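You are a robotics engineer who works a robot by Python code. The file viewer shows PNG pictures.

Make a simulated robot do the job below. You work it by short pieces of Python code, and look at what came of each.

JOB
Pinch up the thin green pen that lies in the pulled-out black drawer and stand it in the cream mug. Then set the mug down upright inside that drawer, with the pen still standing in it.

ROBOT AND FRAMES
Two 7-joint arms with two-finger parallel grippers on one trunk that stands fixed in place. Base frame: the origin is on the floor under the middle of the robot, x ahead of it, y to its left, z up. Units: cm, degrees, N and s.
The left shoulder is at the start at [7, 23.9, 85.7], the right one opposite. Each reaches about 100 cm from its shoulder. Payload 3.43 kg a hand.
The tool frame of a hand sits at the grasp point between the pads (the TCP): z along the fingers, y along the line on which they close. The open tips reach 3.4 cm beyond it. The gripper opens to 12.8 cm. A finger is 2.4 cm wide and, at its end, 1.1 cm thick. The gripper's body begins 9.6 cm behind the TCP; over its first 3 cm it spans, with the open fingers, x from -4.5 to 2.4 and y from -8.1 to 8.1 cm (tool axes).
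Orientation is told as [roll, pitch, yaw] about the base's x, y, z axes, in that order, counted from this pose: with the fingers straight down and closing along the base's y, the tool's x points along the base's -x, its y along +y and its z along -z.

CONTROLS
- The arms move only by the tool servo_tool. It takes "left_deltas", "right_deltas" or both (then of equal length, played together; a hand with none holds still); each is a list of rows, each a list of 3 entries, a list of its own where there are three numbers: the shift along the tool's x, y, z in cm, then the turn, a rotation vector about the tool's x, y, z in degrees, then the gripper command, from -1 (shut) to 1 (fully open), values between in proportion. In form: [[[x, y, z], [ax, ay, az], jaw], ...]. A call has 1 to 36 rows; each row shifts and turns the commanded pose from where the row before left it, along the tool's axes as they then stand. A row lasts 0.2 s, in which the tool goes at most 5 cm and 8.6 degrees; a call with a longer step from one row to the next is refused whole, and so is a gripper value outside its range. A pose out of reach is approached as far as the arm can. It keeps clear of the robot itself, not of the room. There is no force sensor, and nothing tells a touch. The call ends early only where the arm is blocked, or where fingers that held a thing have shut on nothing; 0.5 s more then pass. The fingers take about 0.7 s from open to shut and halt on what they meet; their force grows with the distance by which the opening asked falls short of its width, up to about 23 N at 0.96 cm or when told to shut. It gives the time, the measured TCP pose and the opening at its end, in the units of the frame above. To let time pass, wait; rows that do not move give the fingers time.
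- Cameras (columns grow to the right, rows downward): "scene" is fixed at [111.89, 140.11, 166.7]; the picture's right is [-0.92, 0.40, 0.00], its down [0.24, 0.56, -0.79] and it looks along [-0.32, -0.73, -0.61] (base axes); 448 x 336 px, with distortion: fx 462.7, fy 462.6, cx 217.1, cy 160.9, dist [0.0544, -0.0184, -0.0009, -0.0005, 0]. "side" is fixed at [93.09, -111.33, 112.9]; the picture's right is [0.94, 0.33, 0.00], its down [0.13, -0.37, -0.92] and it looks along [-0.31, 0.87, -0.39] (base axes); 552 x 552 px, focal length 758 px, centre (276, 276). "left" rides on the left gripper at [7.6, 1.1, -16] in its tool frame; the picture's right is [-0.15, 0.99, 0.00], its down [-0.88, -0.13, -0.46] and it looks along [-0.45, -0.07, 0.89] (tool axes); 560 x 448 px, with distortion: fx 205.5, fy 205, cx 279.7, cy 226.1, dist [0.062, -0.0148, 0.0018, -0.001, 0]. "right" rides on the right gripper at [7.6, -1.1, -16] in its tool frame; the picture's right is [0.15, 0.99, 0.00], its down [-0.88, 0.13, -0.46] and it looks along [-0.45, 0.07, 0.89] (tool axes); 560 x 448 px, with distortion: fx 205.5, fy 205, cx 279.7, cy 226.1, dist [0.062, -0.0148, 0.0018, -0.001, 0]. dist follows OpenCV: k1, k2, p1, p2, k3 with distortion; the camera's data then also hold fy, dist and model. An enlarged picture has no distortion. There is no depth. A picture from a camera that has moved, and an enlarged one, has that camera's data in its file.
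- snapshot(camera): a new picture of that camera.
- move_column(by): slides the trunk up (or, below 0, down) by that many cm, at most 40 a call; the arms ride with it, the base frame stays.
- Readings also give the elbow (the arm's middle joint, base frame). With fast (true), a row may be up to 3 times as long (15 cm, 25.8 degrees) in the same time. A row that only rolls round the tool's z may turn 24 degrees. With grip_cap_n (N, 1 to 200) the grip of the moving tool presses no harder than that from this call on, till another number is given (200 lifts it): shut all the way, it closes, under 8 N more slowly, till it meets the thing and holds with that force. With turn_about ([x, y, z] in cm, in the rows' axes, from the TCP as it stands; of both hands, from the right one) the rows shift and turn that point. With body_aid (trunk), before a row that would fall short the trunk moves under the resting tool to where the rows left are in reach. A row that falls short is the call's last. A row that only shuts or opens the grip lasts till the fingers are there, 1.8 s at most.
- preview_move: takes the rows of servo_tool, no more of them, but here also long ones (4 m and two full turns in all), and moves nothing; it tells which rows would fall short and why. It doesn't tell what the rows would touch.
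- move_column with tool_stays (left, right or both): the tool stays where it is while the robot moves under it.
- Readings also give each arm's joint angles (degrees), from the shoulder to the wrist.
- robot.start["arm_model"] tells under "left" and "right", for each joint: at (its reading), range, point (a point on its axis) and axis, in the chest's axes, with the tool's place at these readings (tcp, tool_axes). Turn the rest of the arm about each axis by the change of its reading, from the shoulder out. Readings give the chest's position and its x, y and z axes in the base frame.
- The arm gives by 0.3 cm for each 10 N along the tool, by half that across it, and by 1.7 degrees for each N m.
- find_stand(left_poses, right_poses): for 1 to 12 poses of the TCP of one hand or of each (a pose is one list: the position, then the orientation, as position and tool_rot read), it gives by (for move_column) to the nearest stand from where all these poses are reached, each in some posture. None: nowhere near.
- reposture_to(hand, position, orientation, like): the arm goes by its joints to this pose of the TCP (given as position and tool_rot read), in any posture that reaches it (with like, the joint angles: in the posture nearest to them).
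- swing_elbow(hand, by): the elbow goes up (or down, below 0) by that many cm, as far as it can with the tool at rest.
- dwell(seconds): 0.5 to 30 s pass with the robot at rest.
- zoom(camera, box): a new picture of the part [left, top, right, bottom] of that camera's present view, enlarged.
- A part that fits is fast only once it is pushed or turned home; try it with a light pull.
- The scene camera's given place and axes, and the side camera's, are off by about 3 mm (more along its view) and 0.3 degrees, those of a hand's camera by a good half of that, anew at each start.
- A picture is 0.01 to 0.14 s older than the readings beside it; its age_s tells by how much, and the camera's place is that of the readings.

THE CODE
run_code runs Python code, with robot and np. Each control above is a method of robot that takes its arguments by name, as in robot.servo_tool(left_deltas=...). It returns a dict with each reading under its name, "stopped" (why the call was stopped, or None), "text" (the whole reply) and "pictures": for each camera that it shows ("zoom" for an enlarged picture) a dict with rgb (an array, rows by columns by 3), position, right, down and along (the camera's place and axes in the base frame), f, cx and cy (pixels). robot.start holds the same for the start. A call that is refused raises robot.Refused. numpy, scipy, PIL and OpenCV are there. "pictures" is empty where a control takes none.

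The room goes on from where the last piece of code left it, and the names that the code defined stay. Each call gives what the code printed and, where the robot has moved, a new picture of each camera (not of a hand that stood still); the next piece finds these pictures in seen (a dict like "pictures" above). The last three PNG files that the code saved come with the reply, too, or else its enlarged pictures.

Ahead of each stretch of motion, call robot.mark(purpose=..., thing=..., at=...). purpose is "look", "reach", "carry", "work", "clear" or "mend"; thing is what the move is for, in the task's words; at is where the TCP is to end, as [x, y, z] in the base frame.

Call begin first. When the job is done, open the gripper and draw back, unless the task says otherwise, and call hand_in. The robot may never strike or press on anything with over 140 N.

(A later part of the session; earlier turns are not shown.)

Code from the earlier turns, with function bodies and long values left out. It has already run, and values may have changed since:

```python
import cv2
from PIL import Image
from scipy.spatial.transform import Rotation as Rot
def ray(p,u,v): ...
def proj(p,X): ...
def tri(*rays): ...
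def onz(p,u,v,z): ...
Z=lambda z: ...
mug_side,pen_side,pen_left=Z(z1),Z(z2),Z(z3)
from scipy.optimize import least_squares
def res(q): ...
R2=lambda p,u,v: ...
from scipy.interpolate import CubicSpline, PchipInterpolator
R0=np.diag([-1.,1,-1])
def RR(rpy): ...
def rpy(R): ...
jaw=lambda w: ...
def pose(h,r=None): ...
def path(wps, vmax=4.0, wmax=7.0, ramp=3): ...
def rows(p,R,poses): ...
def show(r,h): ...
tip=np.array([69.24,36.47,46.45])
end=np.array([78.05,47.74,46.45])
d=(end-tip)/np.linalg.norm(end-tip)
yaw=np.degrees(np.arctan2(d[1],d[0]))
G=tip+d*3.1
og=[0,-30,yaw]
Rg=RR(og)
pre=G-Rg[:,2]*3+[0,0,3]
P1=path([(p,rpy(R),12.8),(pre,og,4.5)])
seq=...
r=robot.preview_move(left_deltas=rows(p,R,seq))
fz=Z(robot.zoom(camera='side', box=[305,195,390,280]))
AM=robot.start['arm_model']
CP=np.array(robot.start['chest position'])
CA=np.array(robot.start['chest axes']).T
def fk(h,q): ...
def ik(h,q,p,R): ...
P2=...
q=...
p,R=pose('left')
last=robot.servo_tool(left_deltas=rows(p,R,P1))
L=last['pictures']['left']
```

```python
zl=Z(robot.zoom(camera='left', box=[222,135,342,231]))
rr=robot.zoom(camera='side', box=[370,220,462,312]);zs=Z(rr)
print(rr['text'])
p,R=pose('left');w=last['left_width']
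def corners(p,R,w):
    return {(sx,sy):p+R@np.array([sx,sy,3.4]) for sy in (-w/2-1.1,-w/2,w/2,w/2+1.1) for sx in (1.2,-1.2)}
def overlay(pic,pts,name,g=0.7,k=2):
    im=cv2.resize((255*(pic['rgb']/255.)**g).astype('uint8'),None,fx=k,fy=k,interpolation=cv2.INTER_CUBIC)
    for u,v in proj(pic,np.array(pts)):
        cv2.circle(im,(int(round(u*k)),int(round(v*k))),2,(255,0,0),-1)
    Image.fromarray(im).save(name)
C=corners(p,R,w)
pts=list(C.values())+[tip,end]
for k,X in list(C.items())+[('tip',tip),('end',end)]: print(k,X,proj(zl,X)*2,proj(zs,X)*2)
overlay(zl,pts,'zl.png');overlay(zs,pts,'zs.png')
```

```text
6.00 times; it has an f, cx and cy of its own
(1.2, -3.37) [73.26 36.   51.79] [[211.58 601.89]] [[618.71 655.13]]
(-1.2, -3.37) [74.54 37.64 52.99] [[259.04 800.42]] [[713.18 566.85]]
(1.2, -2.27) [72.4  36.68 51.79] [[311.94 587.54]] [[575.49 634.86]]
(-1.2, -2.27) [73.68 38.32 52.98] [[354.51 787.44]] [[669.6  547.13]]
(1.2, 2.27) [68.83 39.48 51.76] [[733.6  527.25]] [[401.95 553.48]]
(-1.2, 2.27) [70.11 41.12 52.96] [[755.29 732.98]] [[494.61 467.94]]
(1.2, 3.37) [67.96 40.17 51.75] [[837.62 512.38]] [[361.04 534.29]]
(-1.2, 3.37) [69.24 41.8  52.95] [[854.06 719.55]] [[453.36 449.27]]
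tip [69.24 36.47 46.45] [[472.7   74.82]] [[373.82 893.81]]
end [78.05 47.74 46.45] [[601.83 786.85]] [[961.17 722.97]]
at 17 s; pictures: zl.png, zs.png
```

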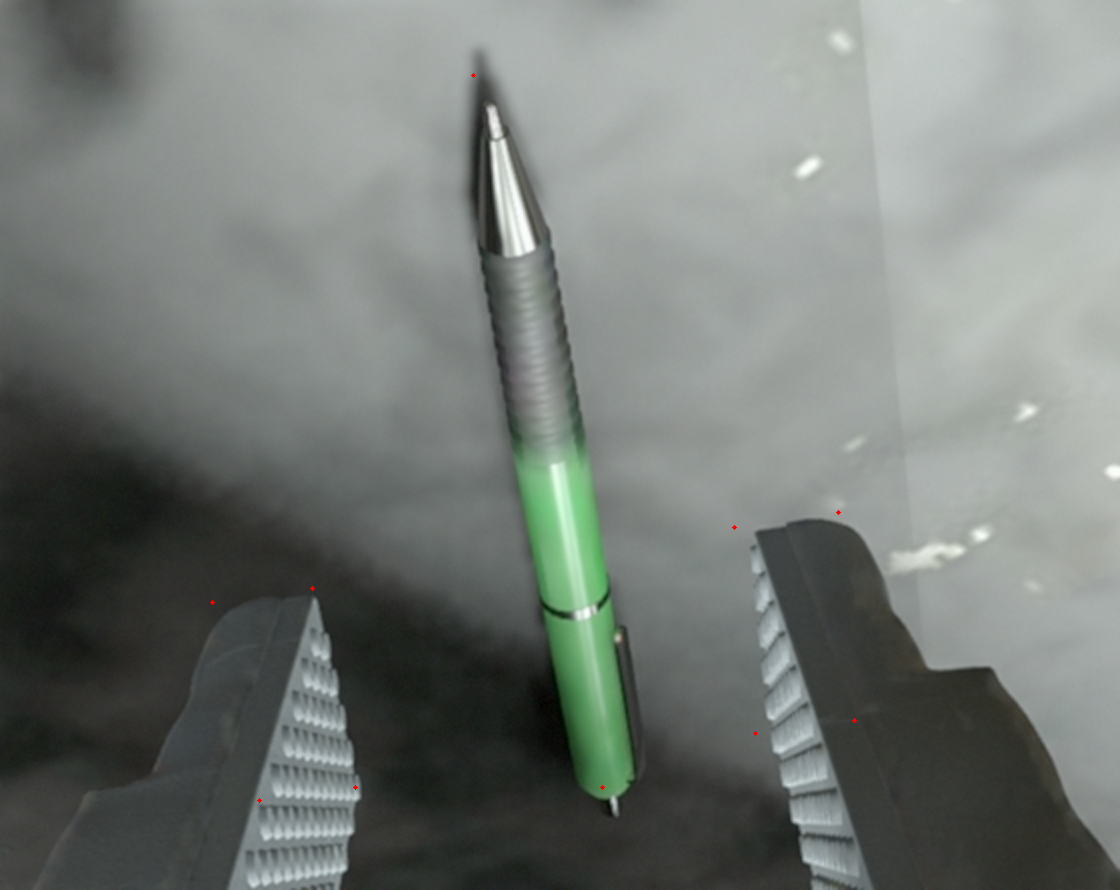

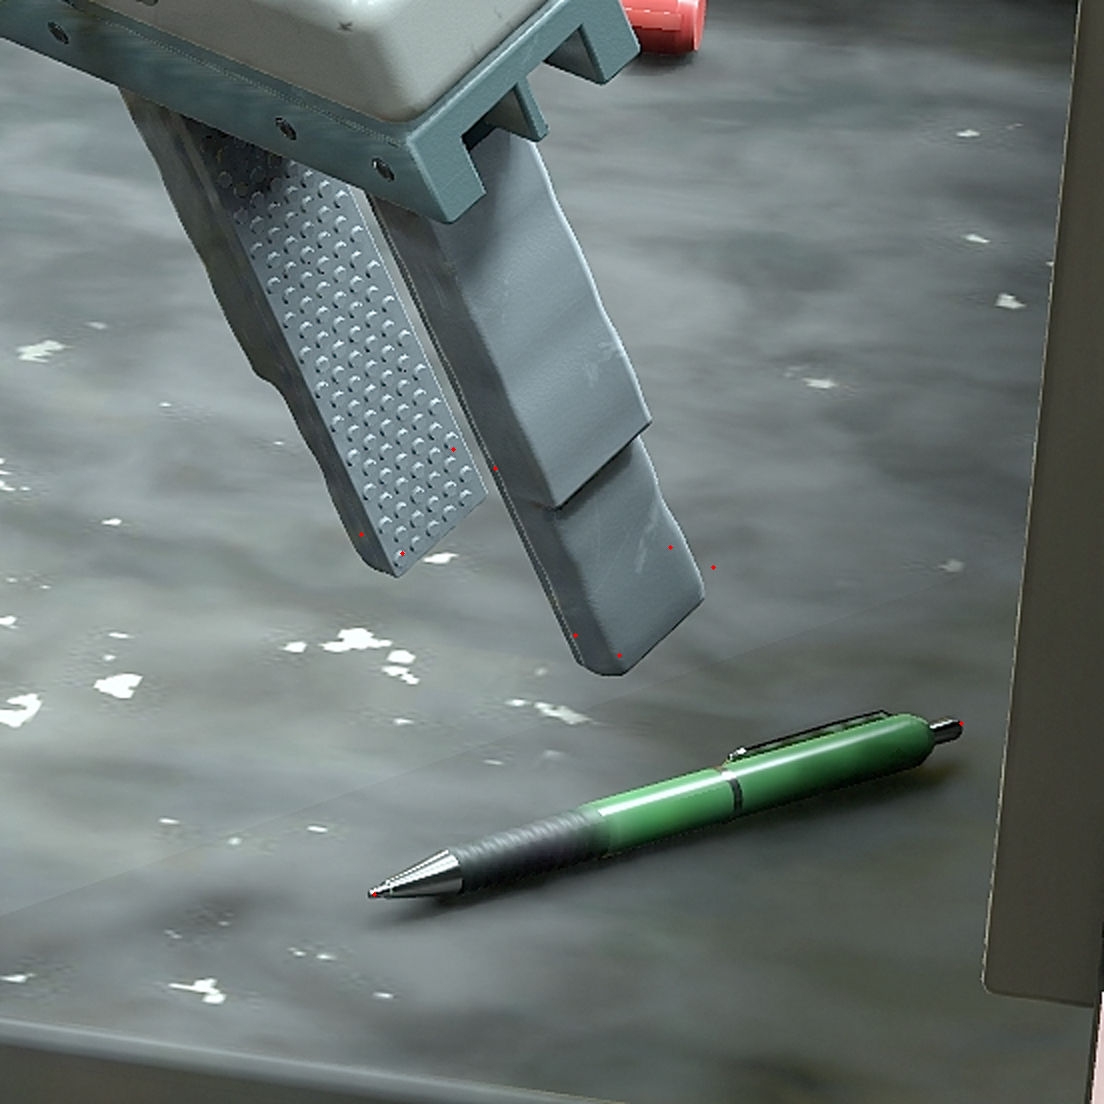

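```python
def rl(u,v): return ray(zl,(u-13)/2,(v-6)/2)
def rs(u,v): return ray(zs,(u+2)/2,(v-26)/2)
t2=tri(rl(491,102),rs(369,894));e2=tri(rl(615,813),rs(960,728));print(t2,e2)
print('ring',tri(rl(576,596),rs(733,790)))
print('cone base',tri(rl(514,238),rs(452,872)))
print('fingers',tri(rl(317,596),rs(579,662)),tri(rl(755,531),rs(397,577)))
X=tri(rl(576,596),rs(733,790))[0]
print('dia',47/2/zs['f']*((X-zs['position'])@zs['along']),69/2/zl['f']*((X-zl['position'])@zl['along']))
# floor specks
print('speck',tri(rl(807,166),rs(317,829)),tri(rl(1026,411),rs(399,657)),tri(rl(840,40),rs(170,821)))
print('two left views',tri(ray(zl,491/2,102/2),ray(pen_left,121,174)),tri(ray(zl,615/2,813/2),ray(pen_left,360,302)))
```

```text
(array([69.16, 36.44, 46.96]), [0.01, 0.01]) (array([78.04, 47.68, 46.91]), [0.0, 0.0])
ring (array([74.51, 43.15, 46.93]), [0.07, 0.07])
cone base (array([70.36, 37.93, 46.93]), [0.02, 0.02])
fingers (array([72.49, 36.65, 51.79]), [0.01, 0.01]) (array([68.76, 39.53, 51.77]), [0.02, 0.02])
dia 0.8551853441139721 1.0212829379707855
speck (array([67.54, 40.1 , 46.46]), [0.01, 0.01]) (array([67.82, 44.52, 47.88]), [0.39, 0.39]) (array([65.56, 38.22, 47.33]), [0.41, 0.41])
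two left views (array([69.14, 36.56, 47.  ]), [0.05, 0.05]) (array([77.68, 47.63, 47.23]), [0.04, 0.04])
at 17 s; pictures: none, as the robot has not moved
```

```python
tip=np.array([69.16,36.44,46.94]);end=np.array([78.04,47.68,46.94]);FLOOR=46.45
d=(end-tip)/np.linalg.norm(end-tip);yaw=np.degrees(np.arctan2(d[1],d[0]))
G=tip+d*3.1;G[2]=FLOOR+0.05+3.54
og=[0,-30,yaw];Rg=RR(og)
p,R=pose('left')
P=path([(p,rpy(R),4.5),(G,og,3.0)],vmax=1.8);print(len(P),G,yaw)
robot.mark(purpose='reach',thing='thin green pen',at=[float(x) for x in G])
last=robot.servo_tool(left_deltas=rows(p,R,P));show(last,'left')
zl=Z(robot.zoom(camera='left', box=[222,155,342,251]))
zs=Z(robot.zoom(camera='side', box=[370,220,462,312]))
p,R=pose('left');print(corners(p,R,last['left_width']))
```

```text
6 [71.08 38.87 50.04] 51.69000899235979
None 18.8 {'left_position': [71.11, 38.75, 50.03], 'left_tool_rot': [0.2, -30.2, 51.9], 'left_width': 2.95, 'left_joint angles': [80.5, 44.0, -98.5, 90.7, -127.4, 82.0, -73.8], 'left_elbow': [39.51, 51.37, 80.04], "left joints allow a turn about the tool's z of": [110.0, -280.0]} [0.34, 0.11, 85.77]
{(1.2, -2.575): array([73.55, 37.7 , 46.48]), (-1.2, -2.575): array([74.83, 39.33, 47.69]), (1.2, -1.475): array([72.68, 38.38, 46.48]), (-1.2, -1.475): array([73.96, 40.01, 47.69]), (1.2, 1.475): array([70.35, 40.2 , 46.49]), (-1.2, 1.475): array([71.63, 41.83, 47.7 ]), (1.2, 2.575): array([69.49, 40.87, 46.5 ]), (-1.2, 2.575): array([70.77, 42.5 , 47.7 ])}
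at 19 s; pictures: scene, left, side, 019_zoom.png, 020_zoom.png
```

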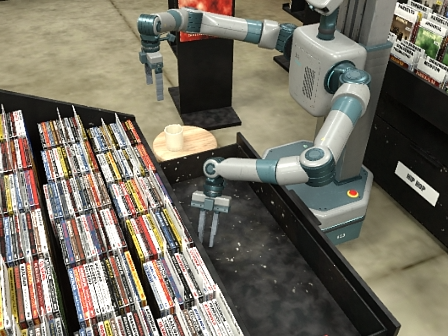

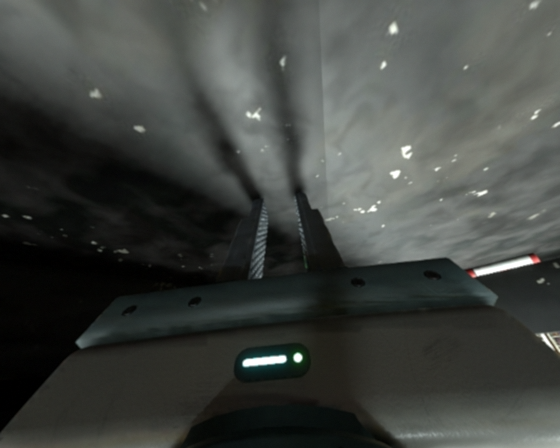

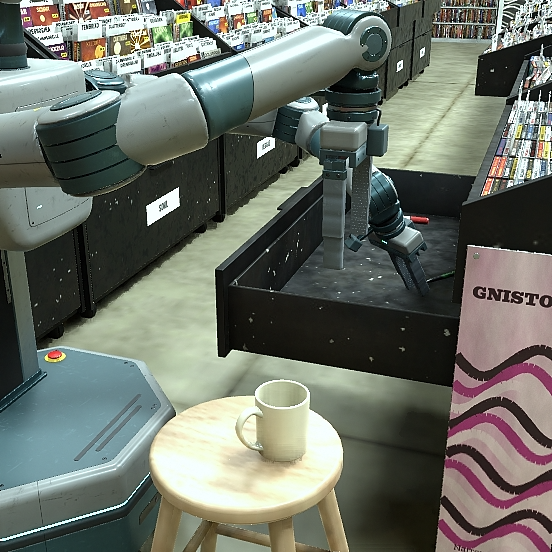

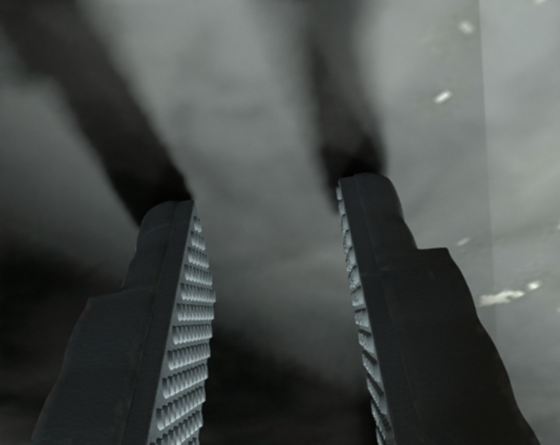

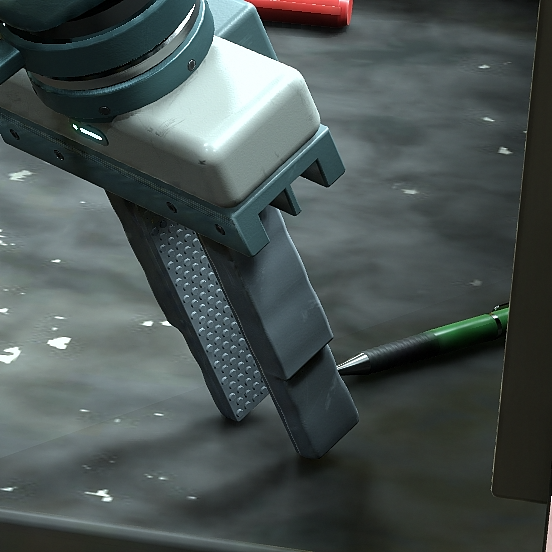

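```python
zs_prev=zs
zs=Z(robot.zoom(camera='side', box=[385,230,477,322]))
zl=Z(robot.zoom(camera='left', box=[180,160,380,320]))
zr=Z(robot.zoom(camera='right', box=[450,170,560,290]))
for n,pic in (('zs',zs),('zl',zl),('zr',zr)): overlay(pic,[tip,end],n+'.png',g=0.55)
print(onz(zs_prev,338+1,369-13,46.94),onz(zs_prev,497+1,322-13,46.94))
```

```text
[73.17 45.37 46.94] [78.11 51.91 46.94]
at 22 s; pictures: zs.png, zl.png, zr.png
```

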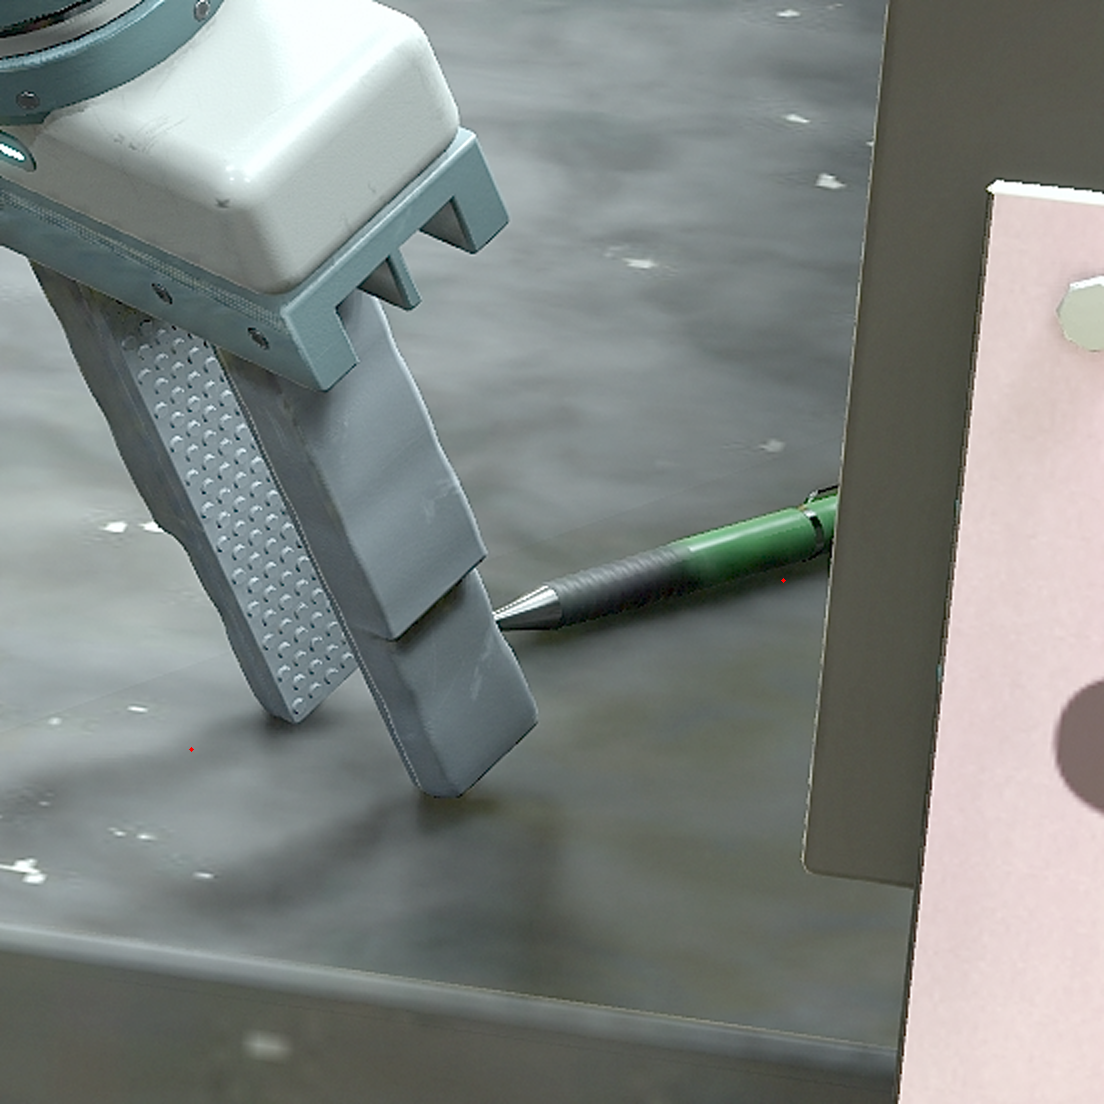

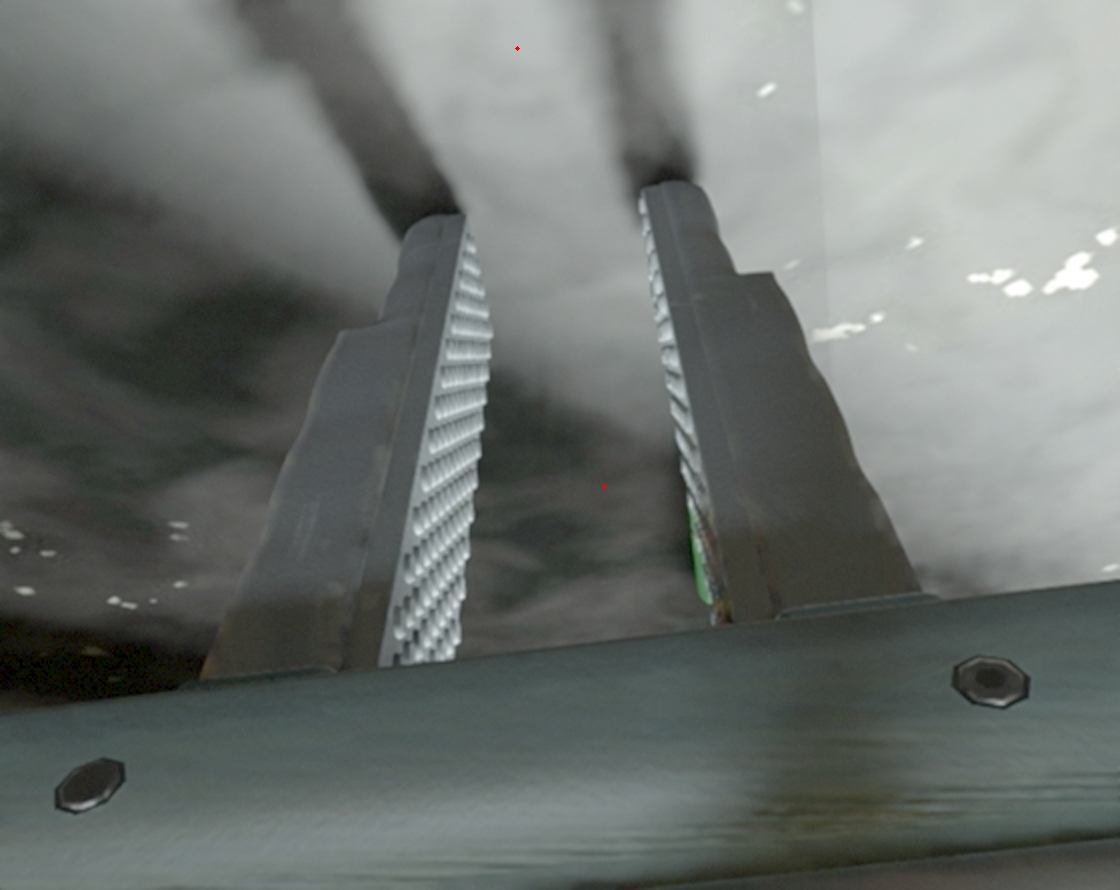

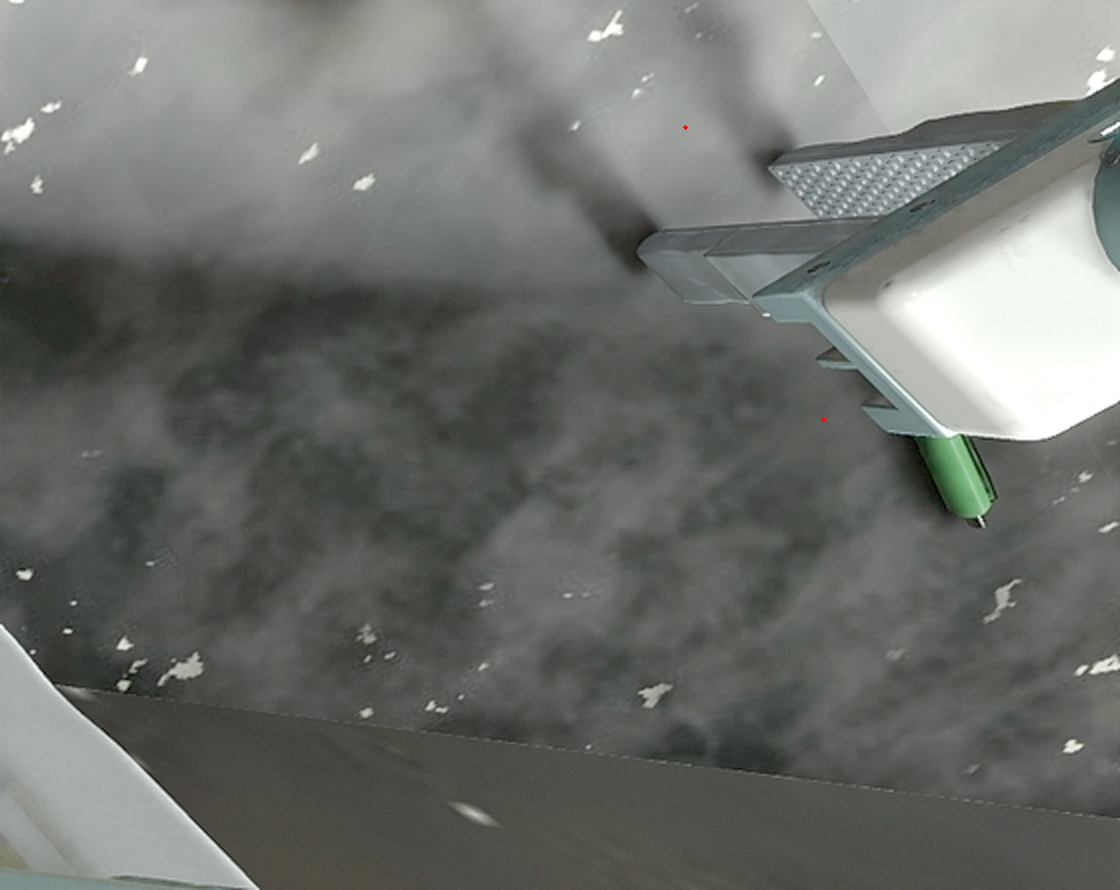

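```python
def os_(u,v,z=46.94): return onz(zs,(u+2)/2,(v-26)/2,z)
cb=os_(553,607);rg=os_(814,527)
print('cone base',cb,cb-[70.36,37.93,46.93],'ring',rg,rg-[74.51,43.15,46.93])
print('right cam finger offset',proj(zr,[[70.35,40.2,46.49]])*2,'seen 768,169')
off=np.array([768,169])-proj(zr,[[70.35,40.2,46.49]])[0]*2
e=onz(zr,(982-off[0])/2,(525-off[1])/2,46.94);print('end',e,e-end)
print('end left',onz(zl,(716-8)/2,(618-4)/2,46.94))
print(tri(ray(zl,(716-8)/2,(618-4)/2),ray(zr,(982-off[0])/2,(525-off[1])/2)))
print('side finger',proj(zs,[[70.35,40.2,46.49]])*2,'seen 296,724')
```

```text
cone base [74.08 46.24 46.94] [3.72 8.31 0.01] ring [78.13 51.76 46.94] [3.62 8.61 0.01]
right cam finger offset [[754.82 175.03]] seen 768,169
end [81.41 55.91 46.94] [3.37 8.23 0.  ]
end left [82.22 56.96 46.94]
(array([81.2 , 55.38, 47.49]), [0.17, 0.17])
side finger [[294.04 700.14]] seen 296,724
at 22 s; pictures: none, as the robot has not moved
```

```python
sh=np.array([3.67,8.42,0]);tip=tip+sh;end=end+sh
G=tip+d*3.1;G[2]=FLOOR+0.05+3.54
p,R=pose('left')
ny=Rg[:,1];dd=G-p
P=path([(p,rpy(R),3.0),(p+ny*(dd@ny)*0.45+d*2+[0,0,1.6],og,3.0),(G-d*1.8+[0,0,1.6],og,3.0),(G,og,3.0)],vmax=2.0,ramp=2);print(len(P),G)
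robot.mark(purpose='mend',thing='thin green pen',at=[float(x) for x in G])
last=robot.servo_tool(left_deltas=rows(p,R,P));show(last,'left')
zl=Z(robot.zoom(camera='left', box=[222,155,342,251]))
zs=Z(robot.zoom(camera='side', box=[385,220,477,312]))
p,R=pose('left');print(corners(p,R,last['left_width']))
```

```text
7 [74.75 47.29 50.04]
None 23.7 {'left_position': [74.77, 47.21, 50.0], 'left_tool_rot': [0.2, -29.9, 51.6], 'left_width': 2.95, 'left_joint angles': [80.4, 46.5, -97.7, 78.5, -125.0, 73.9, -86.5], 'left_elbow': [38.09, 52.62, 80.19], "left joints allow a turn about the tool's z of": [90.0, -290.0]} [0.32, 0.12, 85.78]
{(1.2, -2.575): array([77.19, 46.13, 46.45]), (-1.2, -2.575): array([78.48, 47.76, 47.64]), (1.2, -1.475): array([76.32, 46.82, 46.45]), (-1.2, -1.475): array([77.62, 48.45, 47.65]), (1.2, 1.475): array([74.01, 48.64, 46.46]), (-1.2, 1.475): array([75.3 , 50.28, 47.66]), (1.2, 2.575): array([73.15, 49.33, 46.46]), (-1.2, 2.575): array([74.44, 50.96, 47.66])}
at 24 s; pictures: scene, left, side, 026_zoom.png, 027_zoom.png
```

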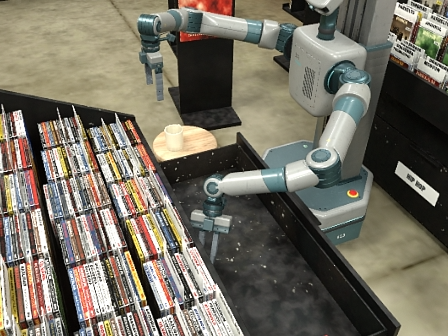

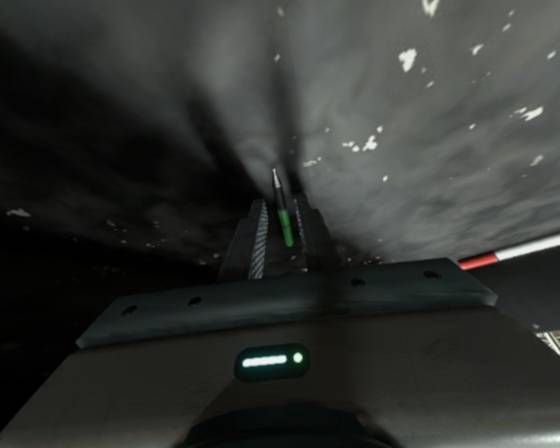

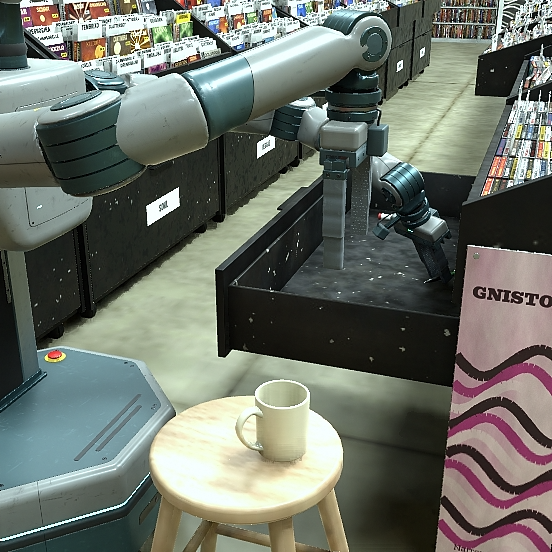

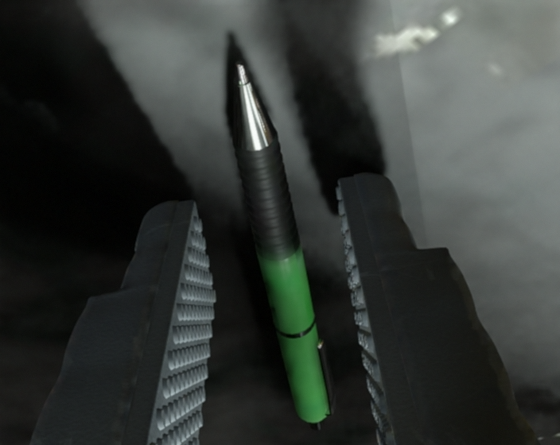

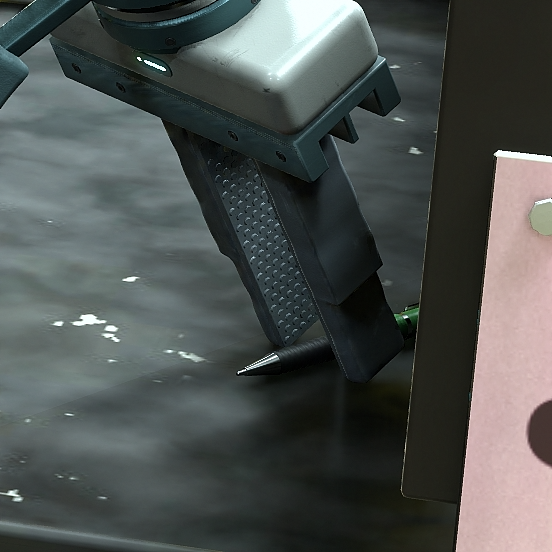

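```python
robot.mark(purpose='reach',thing='thin green pen',at=[float(x) for x in G])
last=robot.servo_tool(left_deltas=[[[0,0,0],[0,0,0],-1]],grip_cap_n=14);show(last,'left')
zl=Z(robot.zoom(camera='left', box=[222,160,342,256]))
mug_side=Z(robot.zoom(camera='side', box=[220,365,330,475]))
mug_right=Z(robot.zoom(camera='right', box=[215,65,315,145]))
```

```text
None 25.3 {'left_position': [74.78, 47.26, 50.0], 'left_tool_rot': [0.0, -29.9, 51.6], 'left_width': 0.9, 'left_joint angles': [80.3, 46.7, -97.6, 78.6, -125.0, 73.6, -86.7], 'left_elbow': [37.96, 53.09, 80.11], "left joints allow a turn about the tool's z of": [90.0, -290.0]} [0.32, 0.11, 85.77]
at 26 s; pictures: scene, left, side, 030_zoom.png, 031_zoom.png, 032_zoom.png
```

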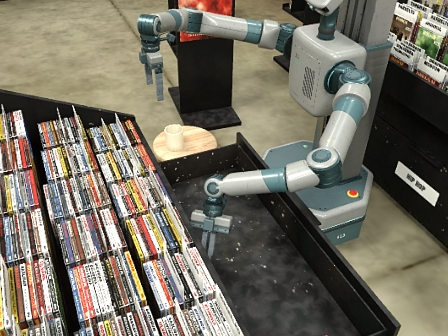

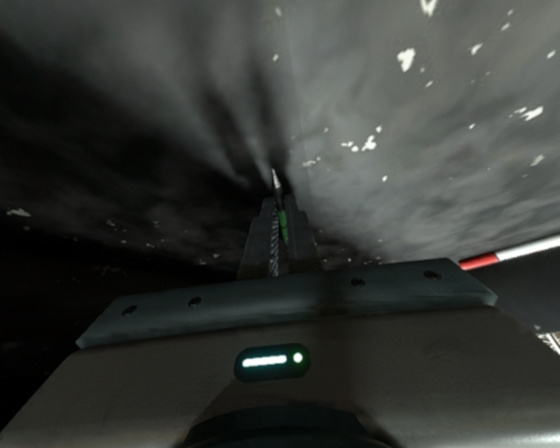

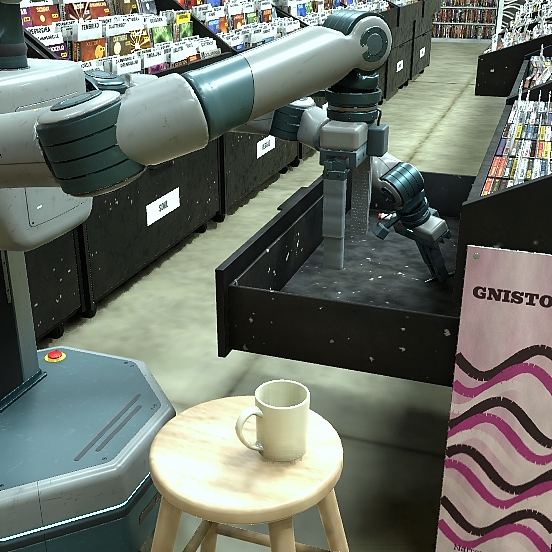

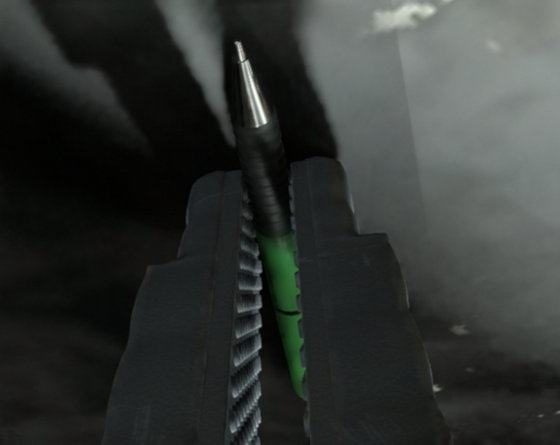

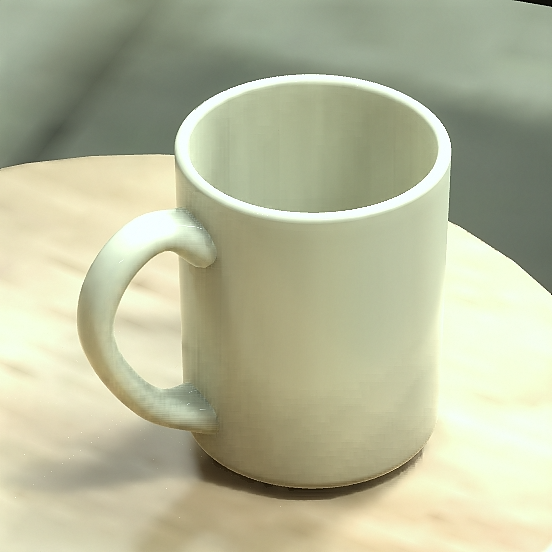

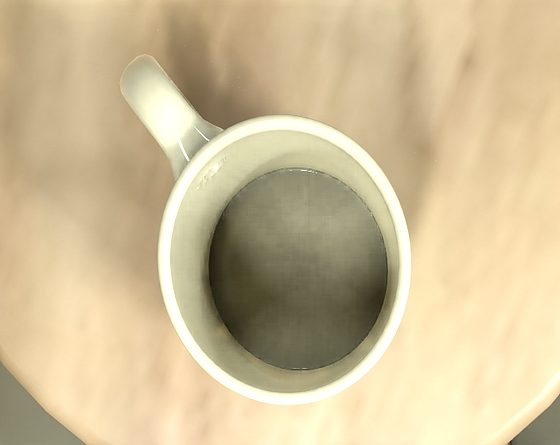

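```python
def fix(pic,ax,ay):
    q=dict(pic);q['cx']=pic['cx']+ax*pic['f'];q['cy']=pic['cy']+ay*pic['f'];return q
FS=lambda pic:fix(pic,-0.0009,0.00285)
FL=lambda pic:fix(pic,0.0066,0.003)
p,R=pose('left')
t_now=onz(FL(zl),238,41,46.94);print('tip now',t_now,tip)
tip_t=R.T@(t_now-p);tip_t[1]=0;d_t=R.T@d;d_t[1]=0;d_t/=np.linalg.norm(d_t);end_t=tip_t+14.3*d_t;print(tip_t,end_t,d_t)
zl_grip=zl
zr=Z(robot.zoom(camera='right', box=[190,140,380,260]))
p,R=pose('right');C=corners(p,R,last['right_width'])
for k,X in C.items(): print(k,proj(zr,X)*2)
overlay(zr,list(C.values()),'zr.png')
```

```text
tip now [72.77 44.72 46.94] [72.83 44.86 46.94]
[4.34 0.   1.04] [-8.06  0.    8.17] [-0.87  0.    0.5 ]
(1.2, -7.484999999999999) [[ 77.3  354.37]]
(-1.2, -7.484999999999999) [[ 80.   491.58]]
(1.2, -6.385) [[146.24 364.12]]
(-1.2, -6.385) [[145.38 500.36]]
(1.2, 6.385) [[911.21 472.33]]
(-1.2, 6.385) [[872.53 597.94]]
(1.2, 7.484999999999999) [[974.2  481.24]]
(-1.2, 7.484999999999999) [[932.55 606.  ]]
at 28 s; pictures: zr.png
```

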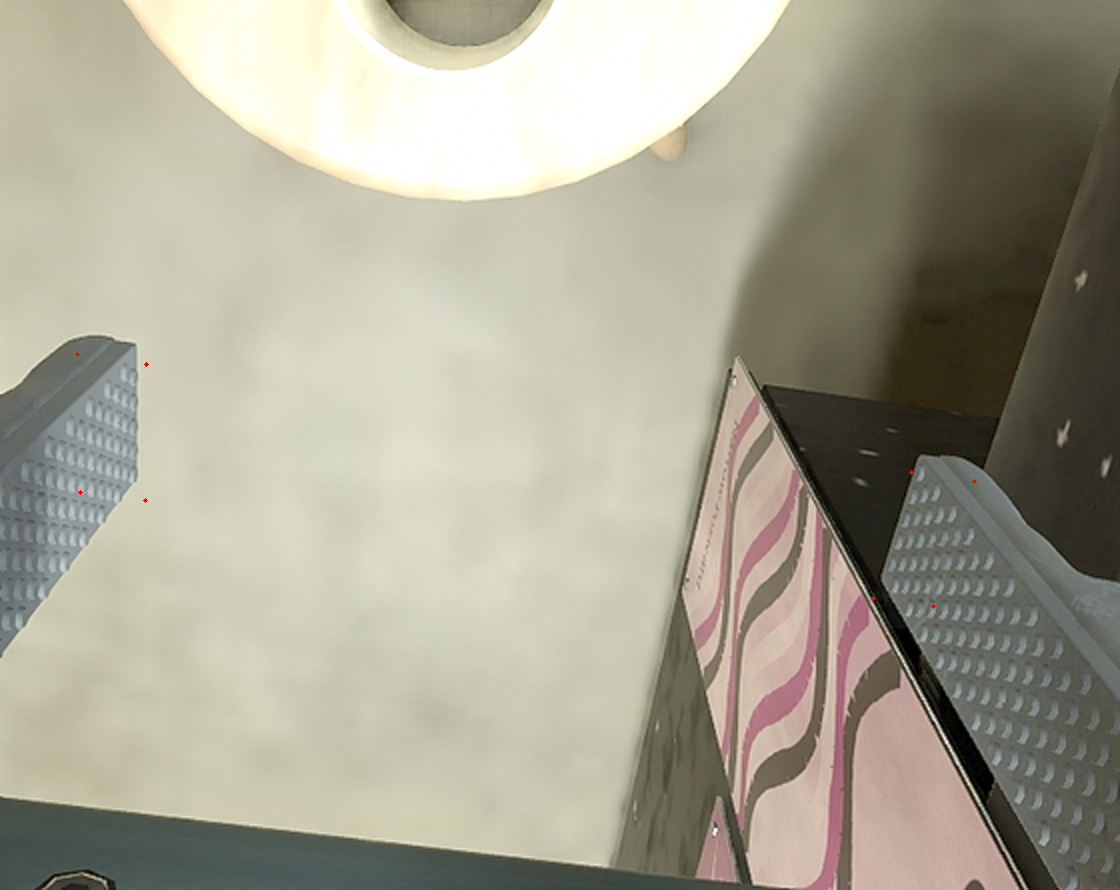

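```python
def FR(pic):
    q=dict(pic);q['position']=pic['position']+0.3*pic['down'];return q
th=np.linspace(0,2*np.pi,360)
def circ(c,r): return np.stack([c[0]+r*np.cos(th),c[1]+r*np.sin(th),c[2]+0*th],1)
def bbox(pic,c,r):
    uv=proj(pic,circ(c,r));return np.r_[uv.min(0),uv.max(0)]
def res(q): return np.r_[bbox(FS(mug_side),q[:3],q[3])-[175,74,452,222],bbox(FR(mug_right),q[:3],q[3])-[158,115,411,405]]
s=least_squares(res,[62,-21,54,4]);print(s.x,s.fun);M=s.x.copy()
s2=least_squares(lambda q:bbox(FR(mug_right),[M[0],M[1],q[0]],q[1])-[209,168,388,370],[46,3.4]);print('inner floor',s2.x,s2.fun)
s3=least_squares(lambda q:bbox(FR(mug_right),M[:3],q[0])-[172,129,399,391],[3.4]);print('inner r',s3.x,s3.fun)
for z in (44.6,44.8,45,45.2,45.4,45.6):print(z,bbox(FS(mug_side),[M[0],M[1],z],3.55))
for z in (45.4,45.8,46.2,46.6):print(z,bbox(FR(mug_right),[M[0],M[1],z],s3.x[0]))
print('handle',tri(ray(FS(mug_side),79,318),ray(FR(mug_right),133,66)))
overlay(FS(mug_side),np.r_[circ(M[:3],M[3])[::10],circ([M[0],M[1],45.3],3.6)[::10]],'ms.png',g=1)
```

```text
[ 62.24 -20.88  54.18   4.03] [-1.54  0.76 -2.02 -0.73 -0.69  1.81  1.34  1.58]
inner floor [46.    3.38] [-0.7   1.68 -1.01  2.23]
inner r [3.62] [-1.8   3.82  0.52  2.32]
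44.6 [192.66 351.54 428.53 492.16]
44.8 [192.61 346.11 428.63 486.5 ]
45 [192.55 340.67 428.73 480.84]
45.2 [192.49 335.22 428.84 475.17]
45.4 [192.43 329.77 428.94 469.5 ]
45.6 [192.38 324.3  429.04 463.81]
45.4 [203.86 163.72 392.93 378.02]
45.8 [202.59 162.56 393.18 378.61]
46.2 [201.29 161.38 393.44 379.2 ]
46.6 [199.98 160.18 393.69 379.8 ]
handle (array([ 57.2 , -26.57,  50.73]), [0.02, 0.02])
at 28 s; pictures: ms.png
```

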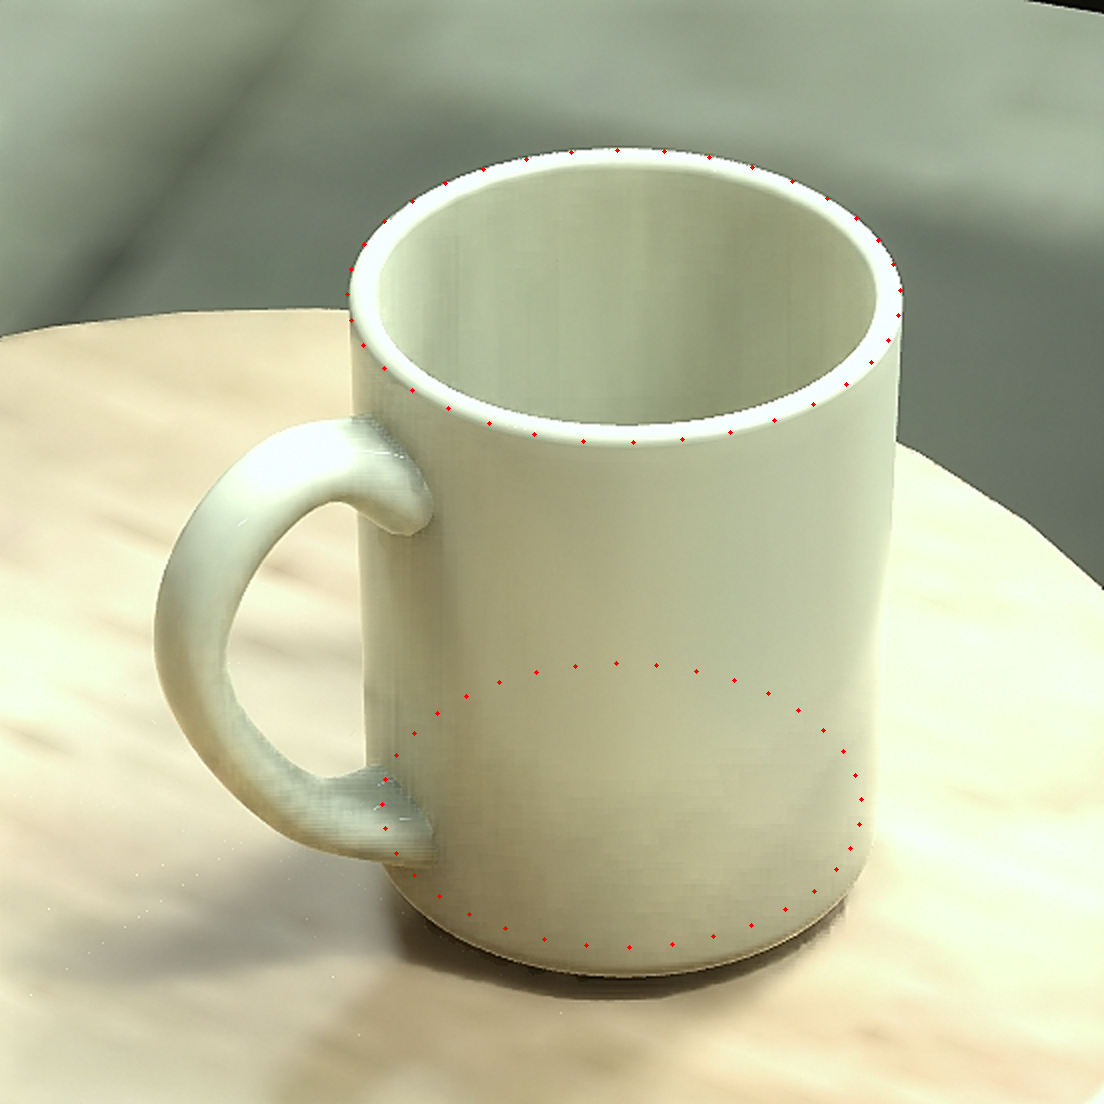

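```python
om=[0,36,145];Rm=RR(om);a=np.array([np.cos(np.radians(-35)),np.sin(np.radians(-35)),0])
Mc=np.array([M[0],M[1],0])
REL=Mc-2.2*a+[0,0,45.8]-Rm@end_t
HOV=Mc-1.2*a+[0,0,56.5]-Rm@end_t
print(REL,HOV,Rm@d_t)
p,R=pose('left')
P=path([(p,rpy(R),0),(p+[-1.5,-1.2,6],[0,-30,52],0),([64,31,68],[0,-15,72],0),([56,8,74.],[0,12,108],0),([57.5,-12,74.],[0,31,138],0),(HOV,om,0)],vmax=3.8,wmax=6.5)
def box(lo,hi,n=5): return np.array(np.meshgrid(*[np.linspace(l,h,n) for l,h in zip(lo,hi)])).reshape(3,-1).T
def handpts(p,R,w,s):
    X=np.r_[box([-1.2,w/2,-9.6],[1.2,w/2+1.6,3.4]),box([-1.2,-w/2-1.6,-9.6],[1.2,-w/2,3.4]),box([-4.5,-8.1,-16],[2.4,8.1,-9.6],7),box([4,s*1.1-2.5,-19],[10,s*1.1+2.5,-14.5]),box([-4.5,-4.5,-28],[4.5,4.5,-16])]
    return p+X@R.T
from scipy.spatial.distance import cdist
RH=handpts(*pose('right'),12.8,-1)
q=last['left_joint angles']
for pp,Rq,w in P+[(REL,Rm,0)]:
    q=ik('left',q,pp,Rq);pts=fk('left',q)[2];H=handpts(pp,Rq,1,1)
    print(pp,'pen end',pp+Rq@end_t,'dR %.1f'%cdist(H,RH).min(),'maxx %.1f'%H[:,0].max(),'elbow',pts[3],q.round())
print(robot.preview_move(left_deltas=rows(p,R,P+[(REL,Rm,0)]))['text'])
```

```text
[ 61.85 -20.6   57.14] [ 62.67 -21.18  67.84] [-0.33  0.23 -0.91]
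[74.55 47.14 51.21] pen end [81.42 55.81 48.16] dR 39.8 maxx 80.3 elbow [38.16 52.83 80.38] [  81.   47.  -97.   79. -124.   75.  -87.]
[74.02 46.74 53.59] pen end [80.87 55.43 50.55] dR 39.3 maxx 79.8 elbow [37.82 53.38 81.53] [  83.   48.  -97.   82. -124.   77.  -87.]
[72.88 45.66 56.93] pen end [79.65 54.4  53.87] dR 38.2 maxx 78.7 elbow [37.39 54.   83.1 ] [  86.   49.  -96.   86. -122.   82.  -85.]
[71.36 43.73 59.7 ] pen end [77.78 52.65 56.38] dR 36.6 maxx 77.6 elbow [37.41 54.06 84.38] [  88.   49.  -95.   90. -120.   87.  -82.]
[69.73 41.32 61.99] pen end [75.58 50.45 58.23] dR 34.7 maxx 76.4 elbow [37.8  53.69 85.4 ] [  90.   48.  -94.   93. -116.   92.  -78.]
[68.08 38.65 63.95] pen end [73.23 47.96 59.66] dR 32.5 maxx 75.3 elbow [38.39 53.05 86.24] [  91.   47.  -92.   95. -111.   96.  -72.]
[66.45 35.8  65.67] pen end [70.82 45.22 60.8 ] dR 30.6 maxx 74.2 elbow [39.08 52.27 86.92] [  92.   46.  -90.   96. -107.  100.  -66.]
[64.87 32.8  67.19] pen end [68.42 42.25 61.73] dR 28.6 maxx 73.0 elbow [39.82 51.38 87.46] [  93.   44.  -88.   97. -102.  103.  -59.]
[63.38 29.69 68.55] pen end [66.09 39.06 62.5 ] dR 26.3 maxx 71.8 elbow [40.58 50.41 87.88] [ 93.  42. -86.  99. -97. 104. -52.]
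[61.86 26.56 69.81] pen end [63.71 35.73 63.17] dR 23.9 maxx 70.3 elbow [41.24 49.52 88.21] [ 94.  41. -84. 100. -93. 105. -43.]
[60.33 23.39 70.98] pen end [61.33 32.22 63.73] dR 21.8 maxx 68.8 elbow [41.81 48.71 88.45] [ 94.  40. -82. 101. -89. 105. -35.]
[58.93 20.24 72.  ] pen end [59.14 28.62 64.16] dR 20.2 maxx 67.1 elbow [42.33 47.93 88.61] [ 94.  38. -80. 103. -85. 103. -26.]
[57.73 17.1  72.84] pen end [57.24 24.92 64.46] dR 18.7 maxx 65.9 elbow [42.86 47.13 88.69] [ 94.  37. -78. 105. -83. 101. -17.]
[56.78 13.93 73.48] pen end [55.68 21.11 64.6 ] dR 17.0 maxx 65.0 elbow [43.45 46.2  88.69] [ 94.  36. -77. 107. -82.  98.  -9.]
[56.17 10.69 73.89] pen end [54.58 17.17 64.55] dR 15.4 maxx 64.2 elbow [44.13 45.04 88.59] [ 93.  34. -76. 108. -82.  95.  -0.]
[56.    7.33 74.  ] pen end [54.02 13.07 64.26] dR 13.6 maxx 63.7 elbow [44.95 43.56 88.37] [ 93.  31. -76. 109. -84.  92.   8.]
[56.07  4.03 74.  ] pen end [53.82  9.02 63.91] dR 12.0 maxx 63.3 elbow [45.8  41.86 88.15] [ 92.  29. -76. 110. -87.  88.  16.]
[56.21  0.78 74.  ] pen end [53.8   5.01 63.61] dR 10.5 maxx 62.8 elbow [46.64 39.94 87.99] [ 92.  26. -76. 111. -91.  86.  25.]
[56.43 -2.53 74.  ] pen end [53.99  0.95 63.34] dR 9.4 maxx 62.2 elbow [47.49 37.66 87.89] [ 92.  23. -76. 111. -96.  84.  34.]
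[56.74 -6.03 74.  ] pen end [54.39 -3.27 63.11] dR 7.8 maxx 61.5 elbow [48.33 34.86 87.85] [  92.   19.  -77.  111. -101.   83.   43.]
[57.17 -9.71 74.  ] pen end [55.01 -7.59 62.93] dR 5.7 maxx 61.0 elbow [49.07 31.53 87.87] [  92.   15.  -78.  110. -107.   82.   51.]
[ 57.81 -13.34  73.83] pen end [ 55.89 -11.69  62.64] dR 3.9 maxx 61.3 elbow [49.56 28.02 87.78] [  92.   10.  -79.  107. -111.   82.   56.]
[ 59.18 -16.4   72.3 ] pen end [ 57.47 -15.07  61.04] dR 2.7 maxx 62.7 elbow [49.78 25.07 86.77] [  91.    6.  -81.  103. -116.   81.   59.]
[ 60.87 -18.9   70.15] pen end [ 59.33 -17.78  58.84] dR 3.0 maxx 64.5 elbow [49.8  22.66 85.36] [  89.    3.  -83.   98. -120.   79.   60.]
[ 62.06 -20.43  68.62] pen end [ 60.61 -19.4   57.28] dR 4.5 maxx 65.7 elbow [49.71 21.16 84.37] [  88.    1.  -84.   95. -122.   77.   60.]
[ 62.67 -21.18  67.84] pen end [ 61.26 -20.19  56.5 ] dR 5.0 maxx 66.3 elbow [49.64 20.41 83.89] [  87.   -0.  -85.   93. -123.   76.   60.]
[ 61.85 -20.6   57.14] pen end [ 60.44 -19.62  45.8 ] dR 8.3 maxx 65.5 elbow [48.89 21.11 77.24] [  79.    1.  -91.   93. -133.   71.   63.]
every row is in reach
at 31 s; pictures: scene, side
```

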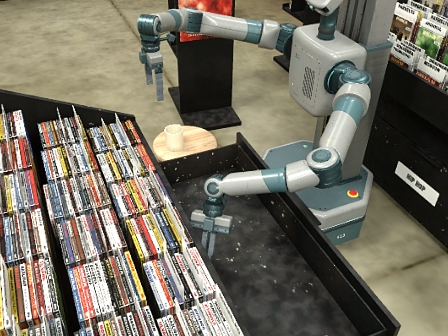

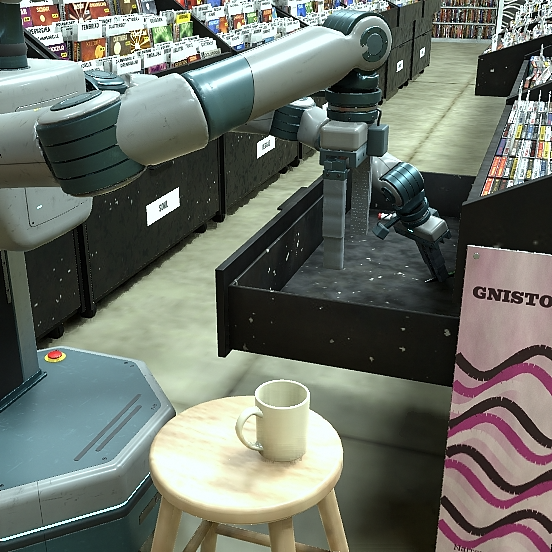

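```python
HOV=Mc-1.4*a+[0,0,56.0]-Rm@end_t
p,R=pose('left')
P=path([(p,rpy(R),0),(p+[-1.5,-1.2,6],[0,-30,52],0),([64,31,67.5],[0,-15,72],0),([56,7,72.5],[0,13,109],0),([56.5,-12,69.5],[0,32,139],0),(HOV,om,0)],vmax=3.8,wmax=6.5)
dm=min(cdist(handpts(pp,Rq,1,1),RH).min() for pp,Rq,w in P)
zmin=min((pp+Rq@end_t)[2] for pp,Rq,w in P if -1<(pp+Rq@end_t)[1]<9)
print(len(P),dm,zmin)
assert dm>4.5 and zmin>61
robot.mark(purpose='carry',thing='thin green pen',at=[float(x) for x in REL])
last=robot.servo_tool(left_deltas=rows(p,R,P));show(last,'left')
zl=Z(robot.zoom(camera='left', box=[222,160,342,256]))
zs=Z(robot.zoom(camera='side', box=[180,270,380,470]))
zr=Z(robot.zoom(camera='right', box=[205,55,325,151]))
p,R=pose('left');pts=[p+R@tip_t,p+R@end_t]
overlay(FS(zs),np.r_[pts,circ(M[:3],M[3])[::15]],'zs.png',g=1);overlay(FR(zr),np.r_[pts,circ(M[:3],M[3])[::15]],'zr.png',g=1);overlay(FL(zl),pts,'zl.png',g=1,k=1)
```

```text
26 5.0980000144717526 60.880724873149184
Traceback (most recent call last):
  File "code18", line 8, in <module>
    assert dm>4.5 and zmin>61
           ^^^^^^^^^^^^^^^^^^
AssertionError
at 31 s; pictures: none, as the robot has not moved
```

```python
p,R=pose('left')
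P=path([(p,rpy(R),0),(p+[-1.5,-1.2,6],[0,-30,52],0),([64,31,68],[0,-15,72],0),([56,5,73.3],[0,14,111],0),([56.3,-12.5,69.6],[0,32,139],0),(HOV,om,0)],vmax=3.8,wmax=6.5)
dm=min(cdist(handpts(pp,Rq,1,1),RH).min() for pp,Rq,w in P)
zmin=min((pp+Rq@end_t)[2] for pp,Rq,w in P if -1<(pp+Rq@end_t)[1]<9)
print(len(P),dm,zmin)
assert dm>4.5 and zmin>61
robot.mark(purpose='carry',thing='thin green pen',at=[float(x) for x in REL])
last=robot.servo_tool(left_deltas=rows(p,R,P));show(last,'left')
zl=Z(robot.zoom(camera='left', box=[222,160,342,256]))
zs=Z(robot.zoom(camera='side', box=[180,270,380,470]))
zr=Z(robot.zoom(camera='right', box=[205,55,325,151]))
p,R=pose('left');pts=[p+R@tip_t,p+R@end_t]
overlay(FS(zs),np.r_[pts,circ(M[:3],M[3])[::15]],'zs.png',g=1);overlay(FR(zr),np.r_[pts,circ(M[:3],M[3])[::15]],'zr.png',g=1);overlay(FL(zl),pts,'zl.png',g=1,k=1)
```

```text
26 5.098000014471767 61.64645012720085
None 37.1 {'left_position': [62.56, -21.24, 67.28], 'left_tool_rot': [-0.2, 35.8, 144.8], 'left_width': 0.89, 'left_joint angles': [88.8, -0.2, -86.9, 93.8, -122.6, 75.0, 62.1], 'left_elbow': [49.92, 20.71, 84.97], "left joints allow a turn about the tool's z of": [250.0, -150.0]} [0.39, -0.08, 85.58]
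at 37 s; pictures: scene, left, side, zs.png, zr.png, zl.png
```

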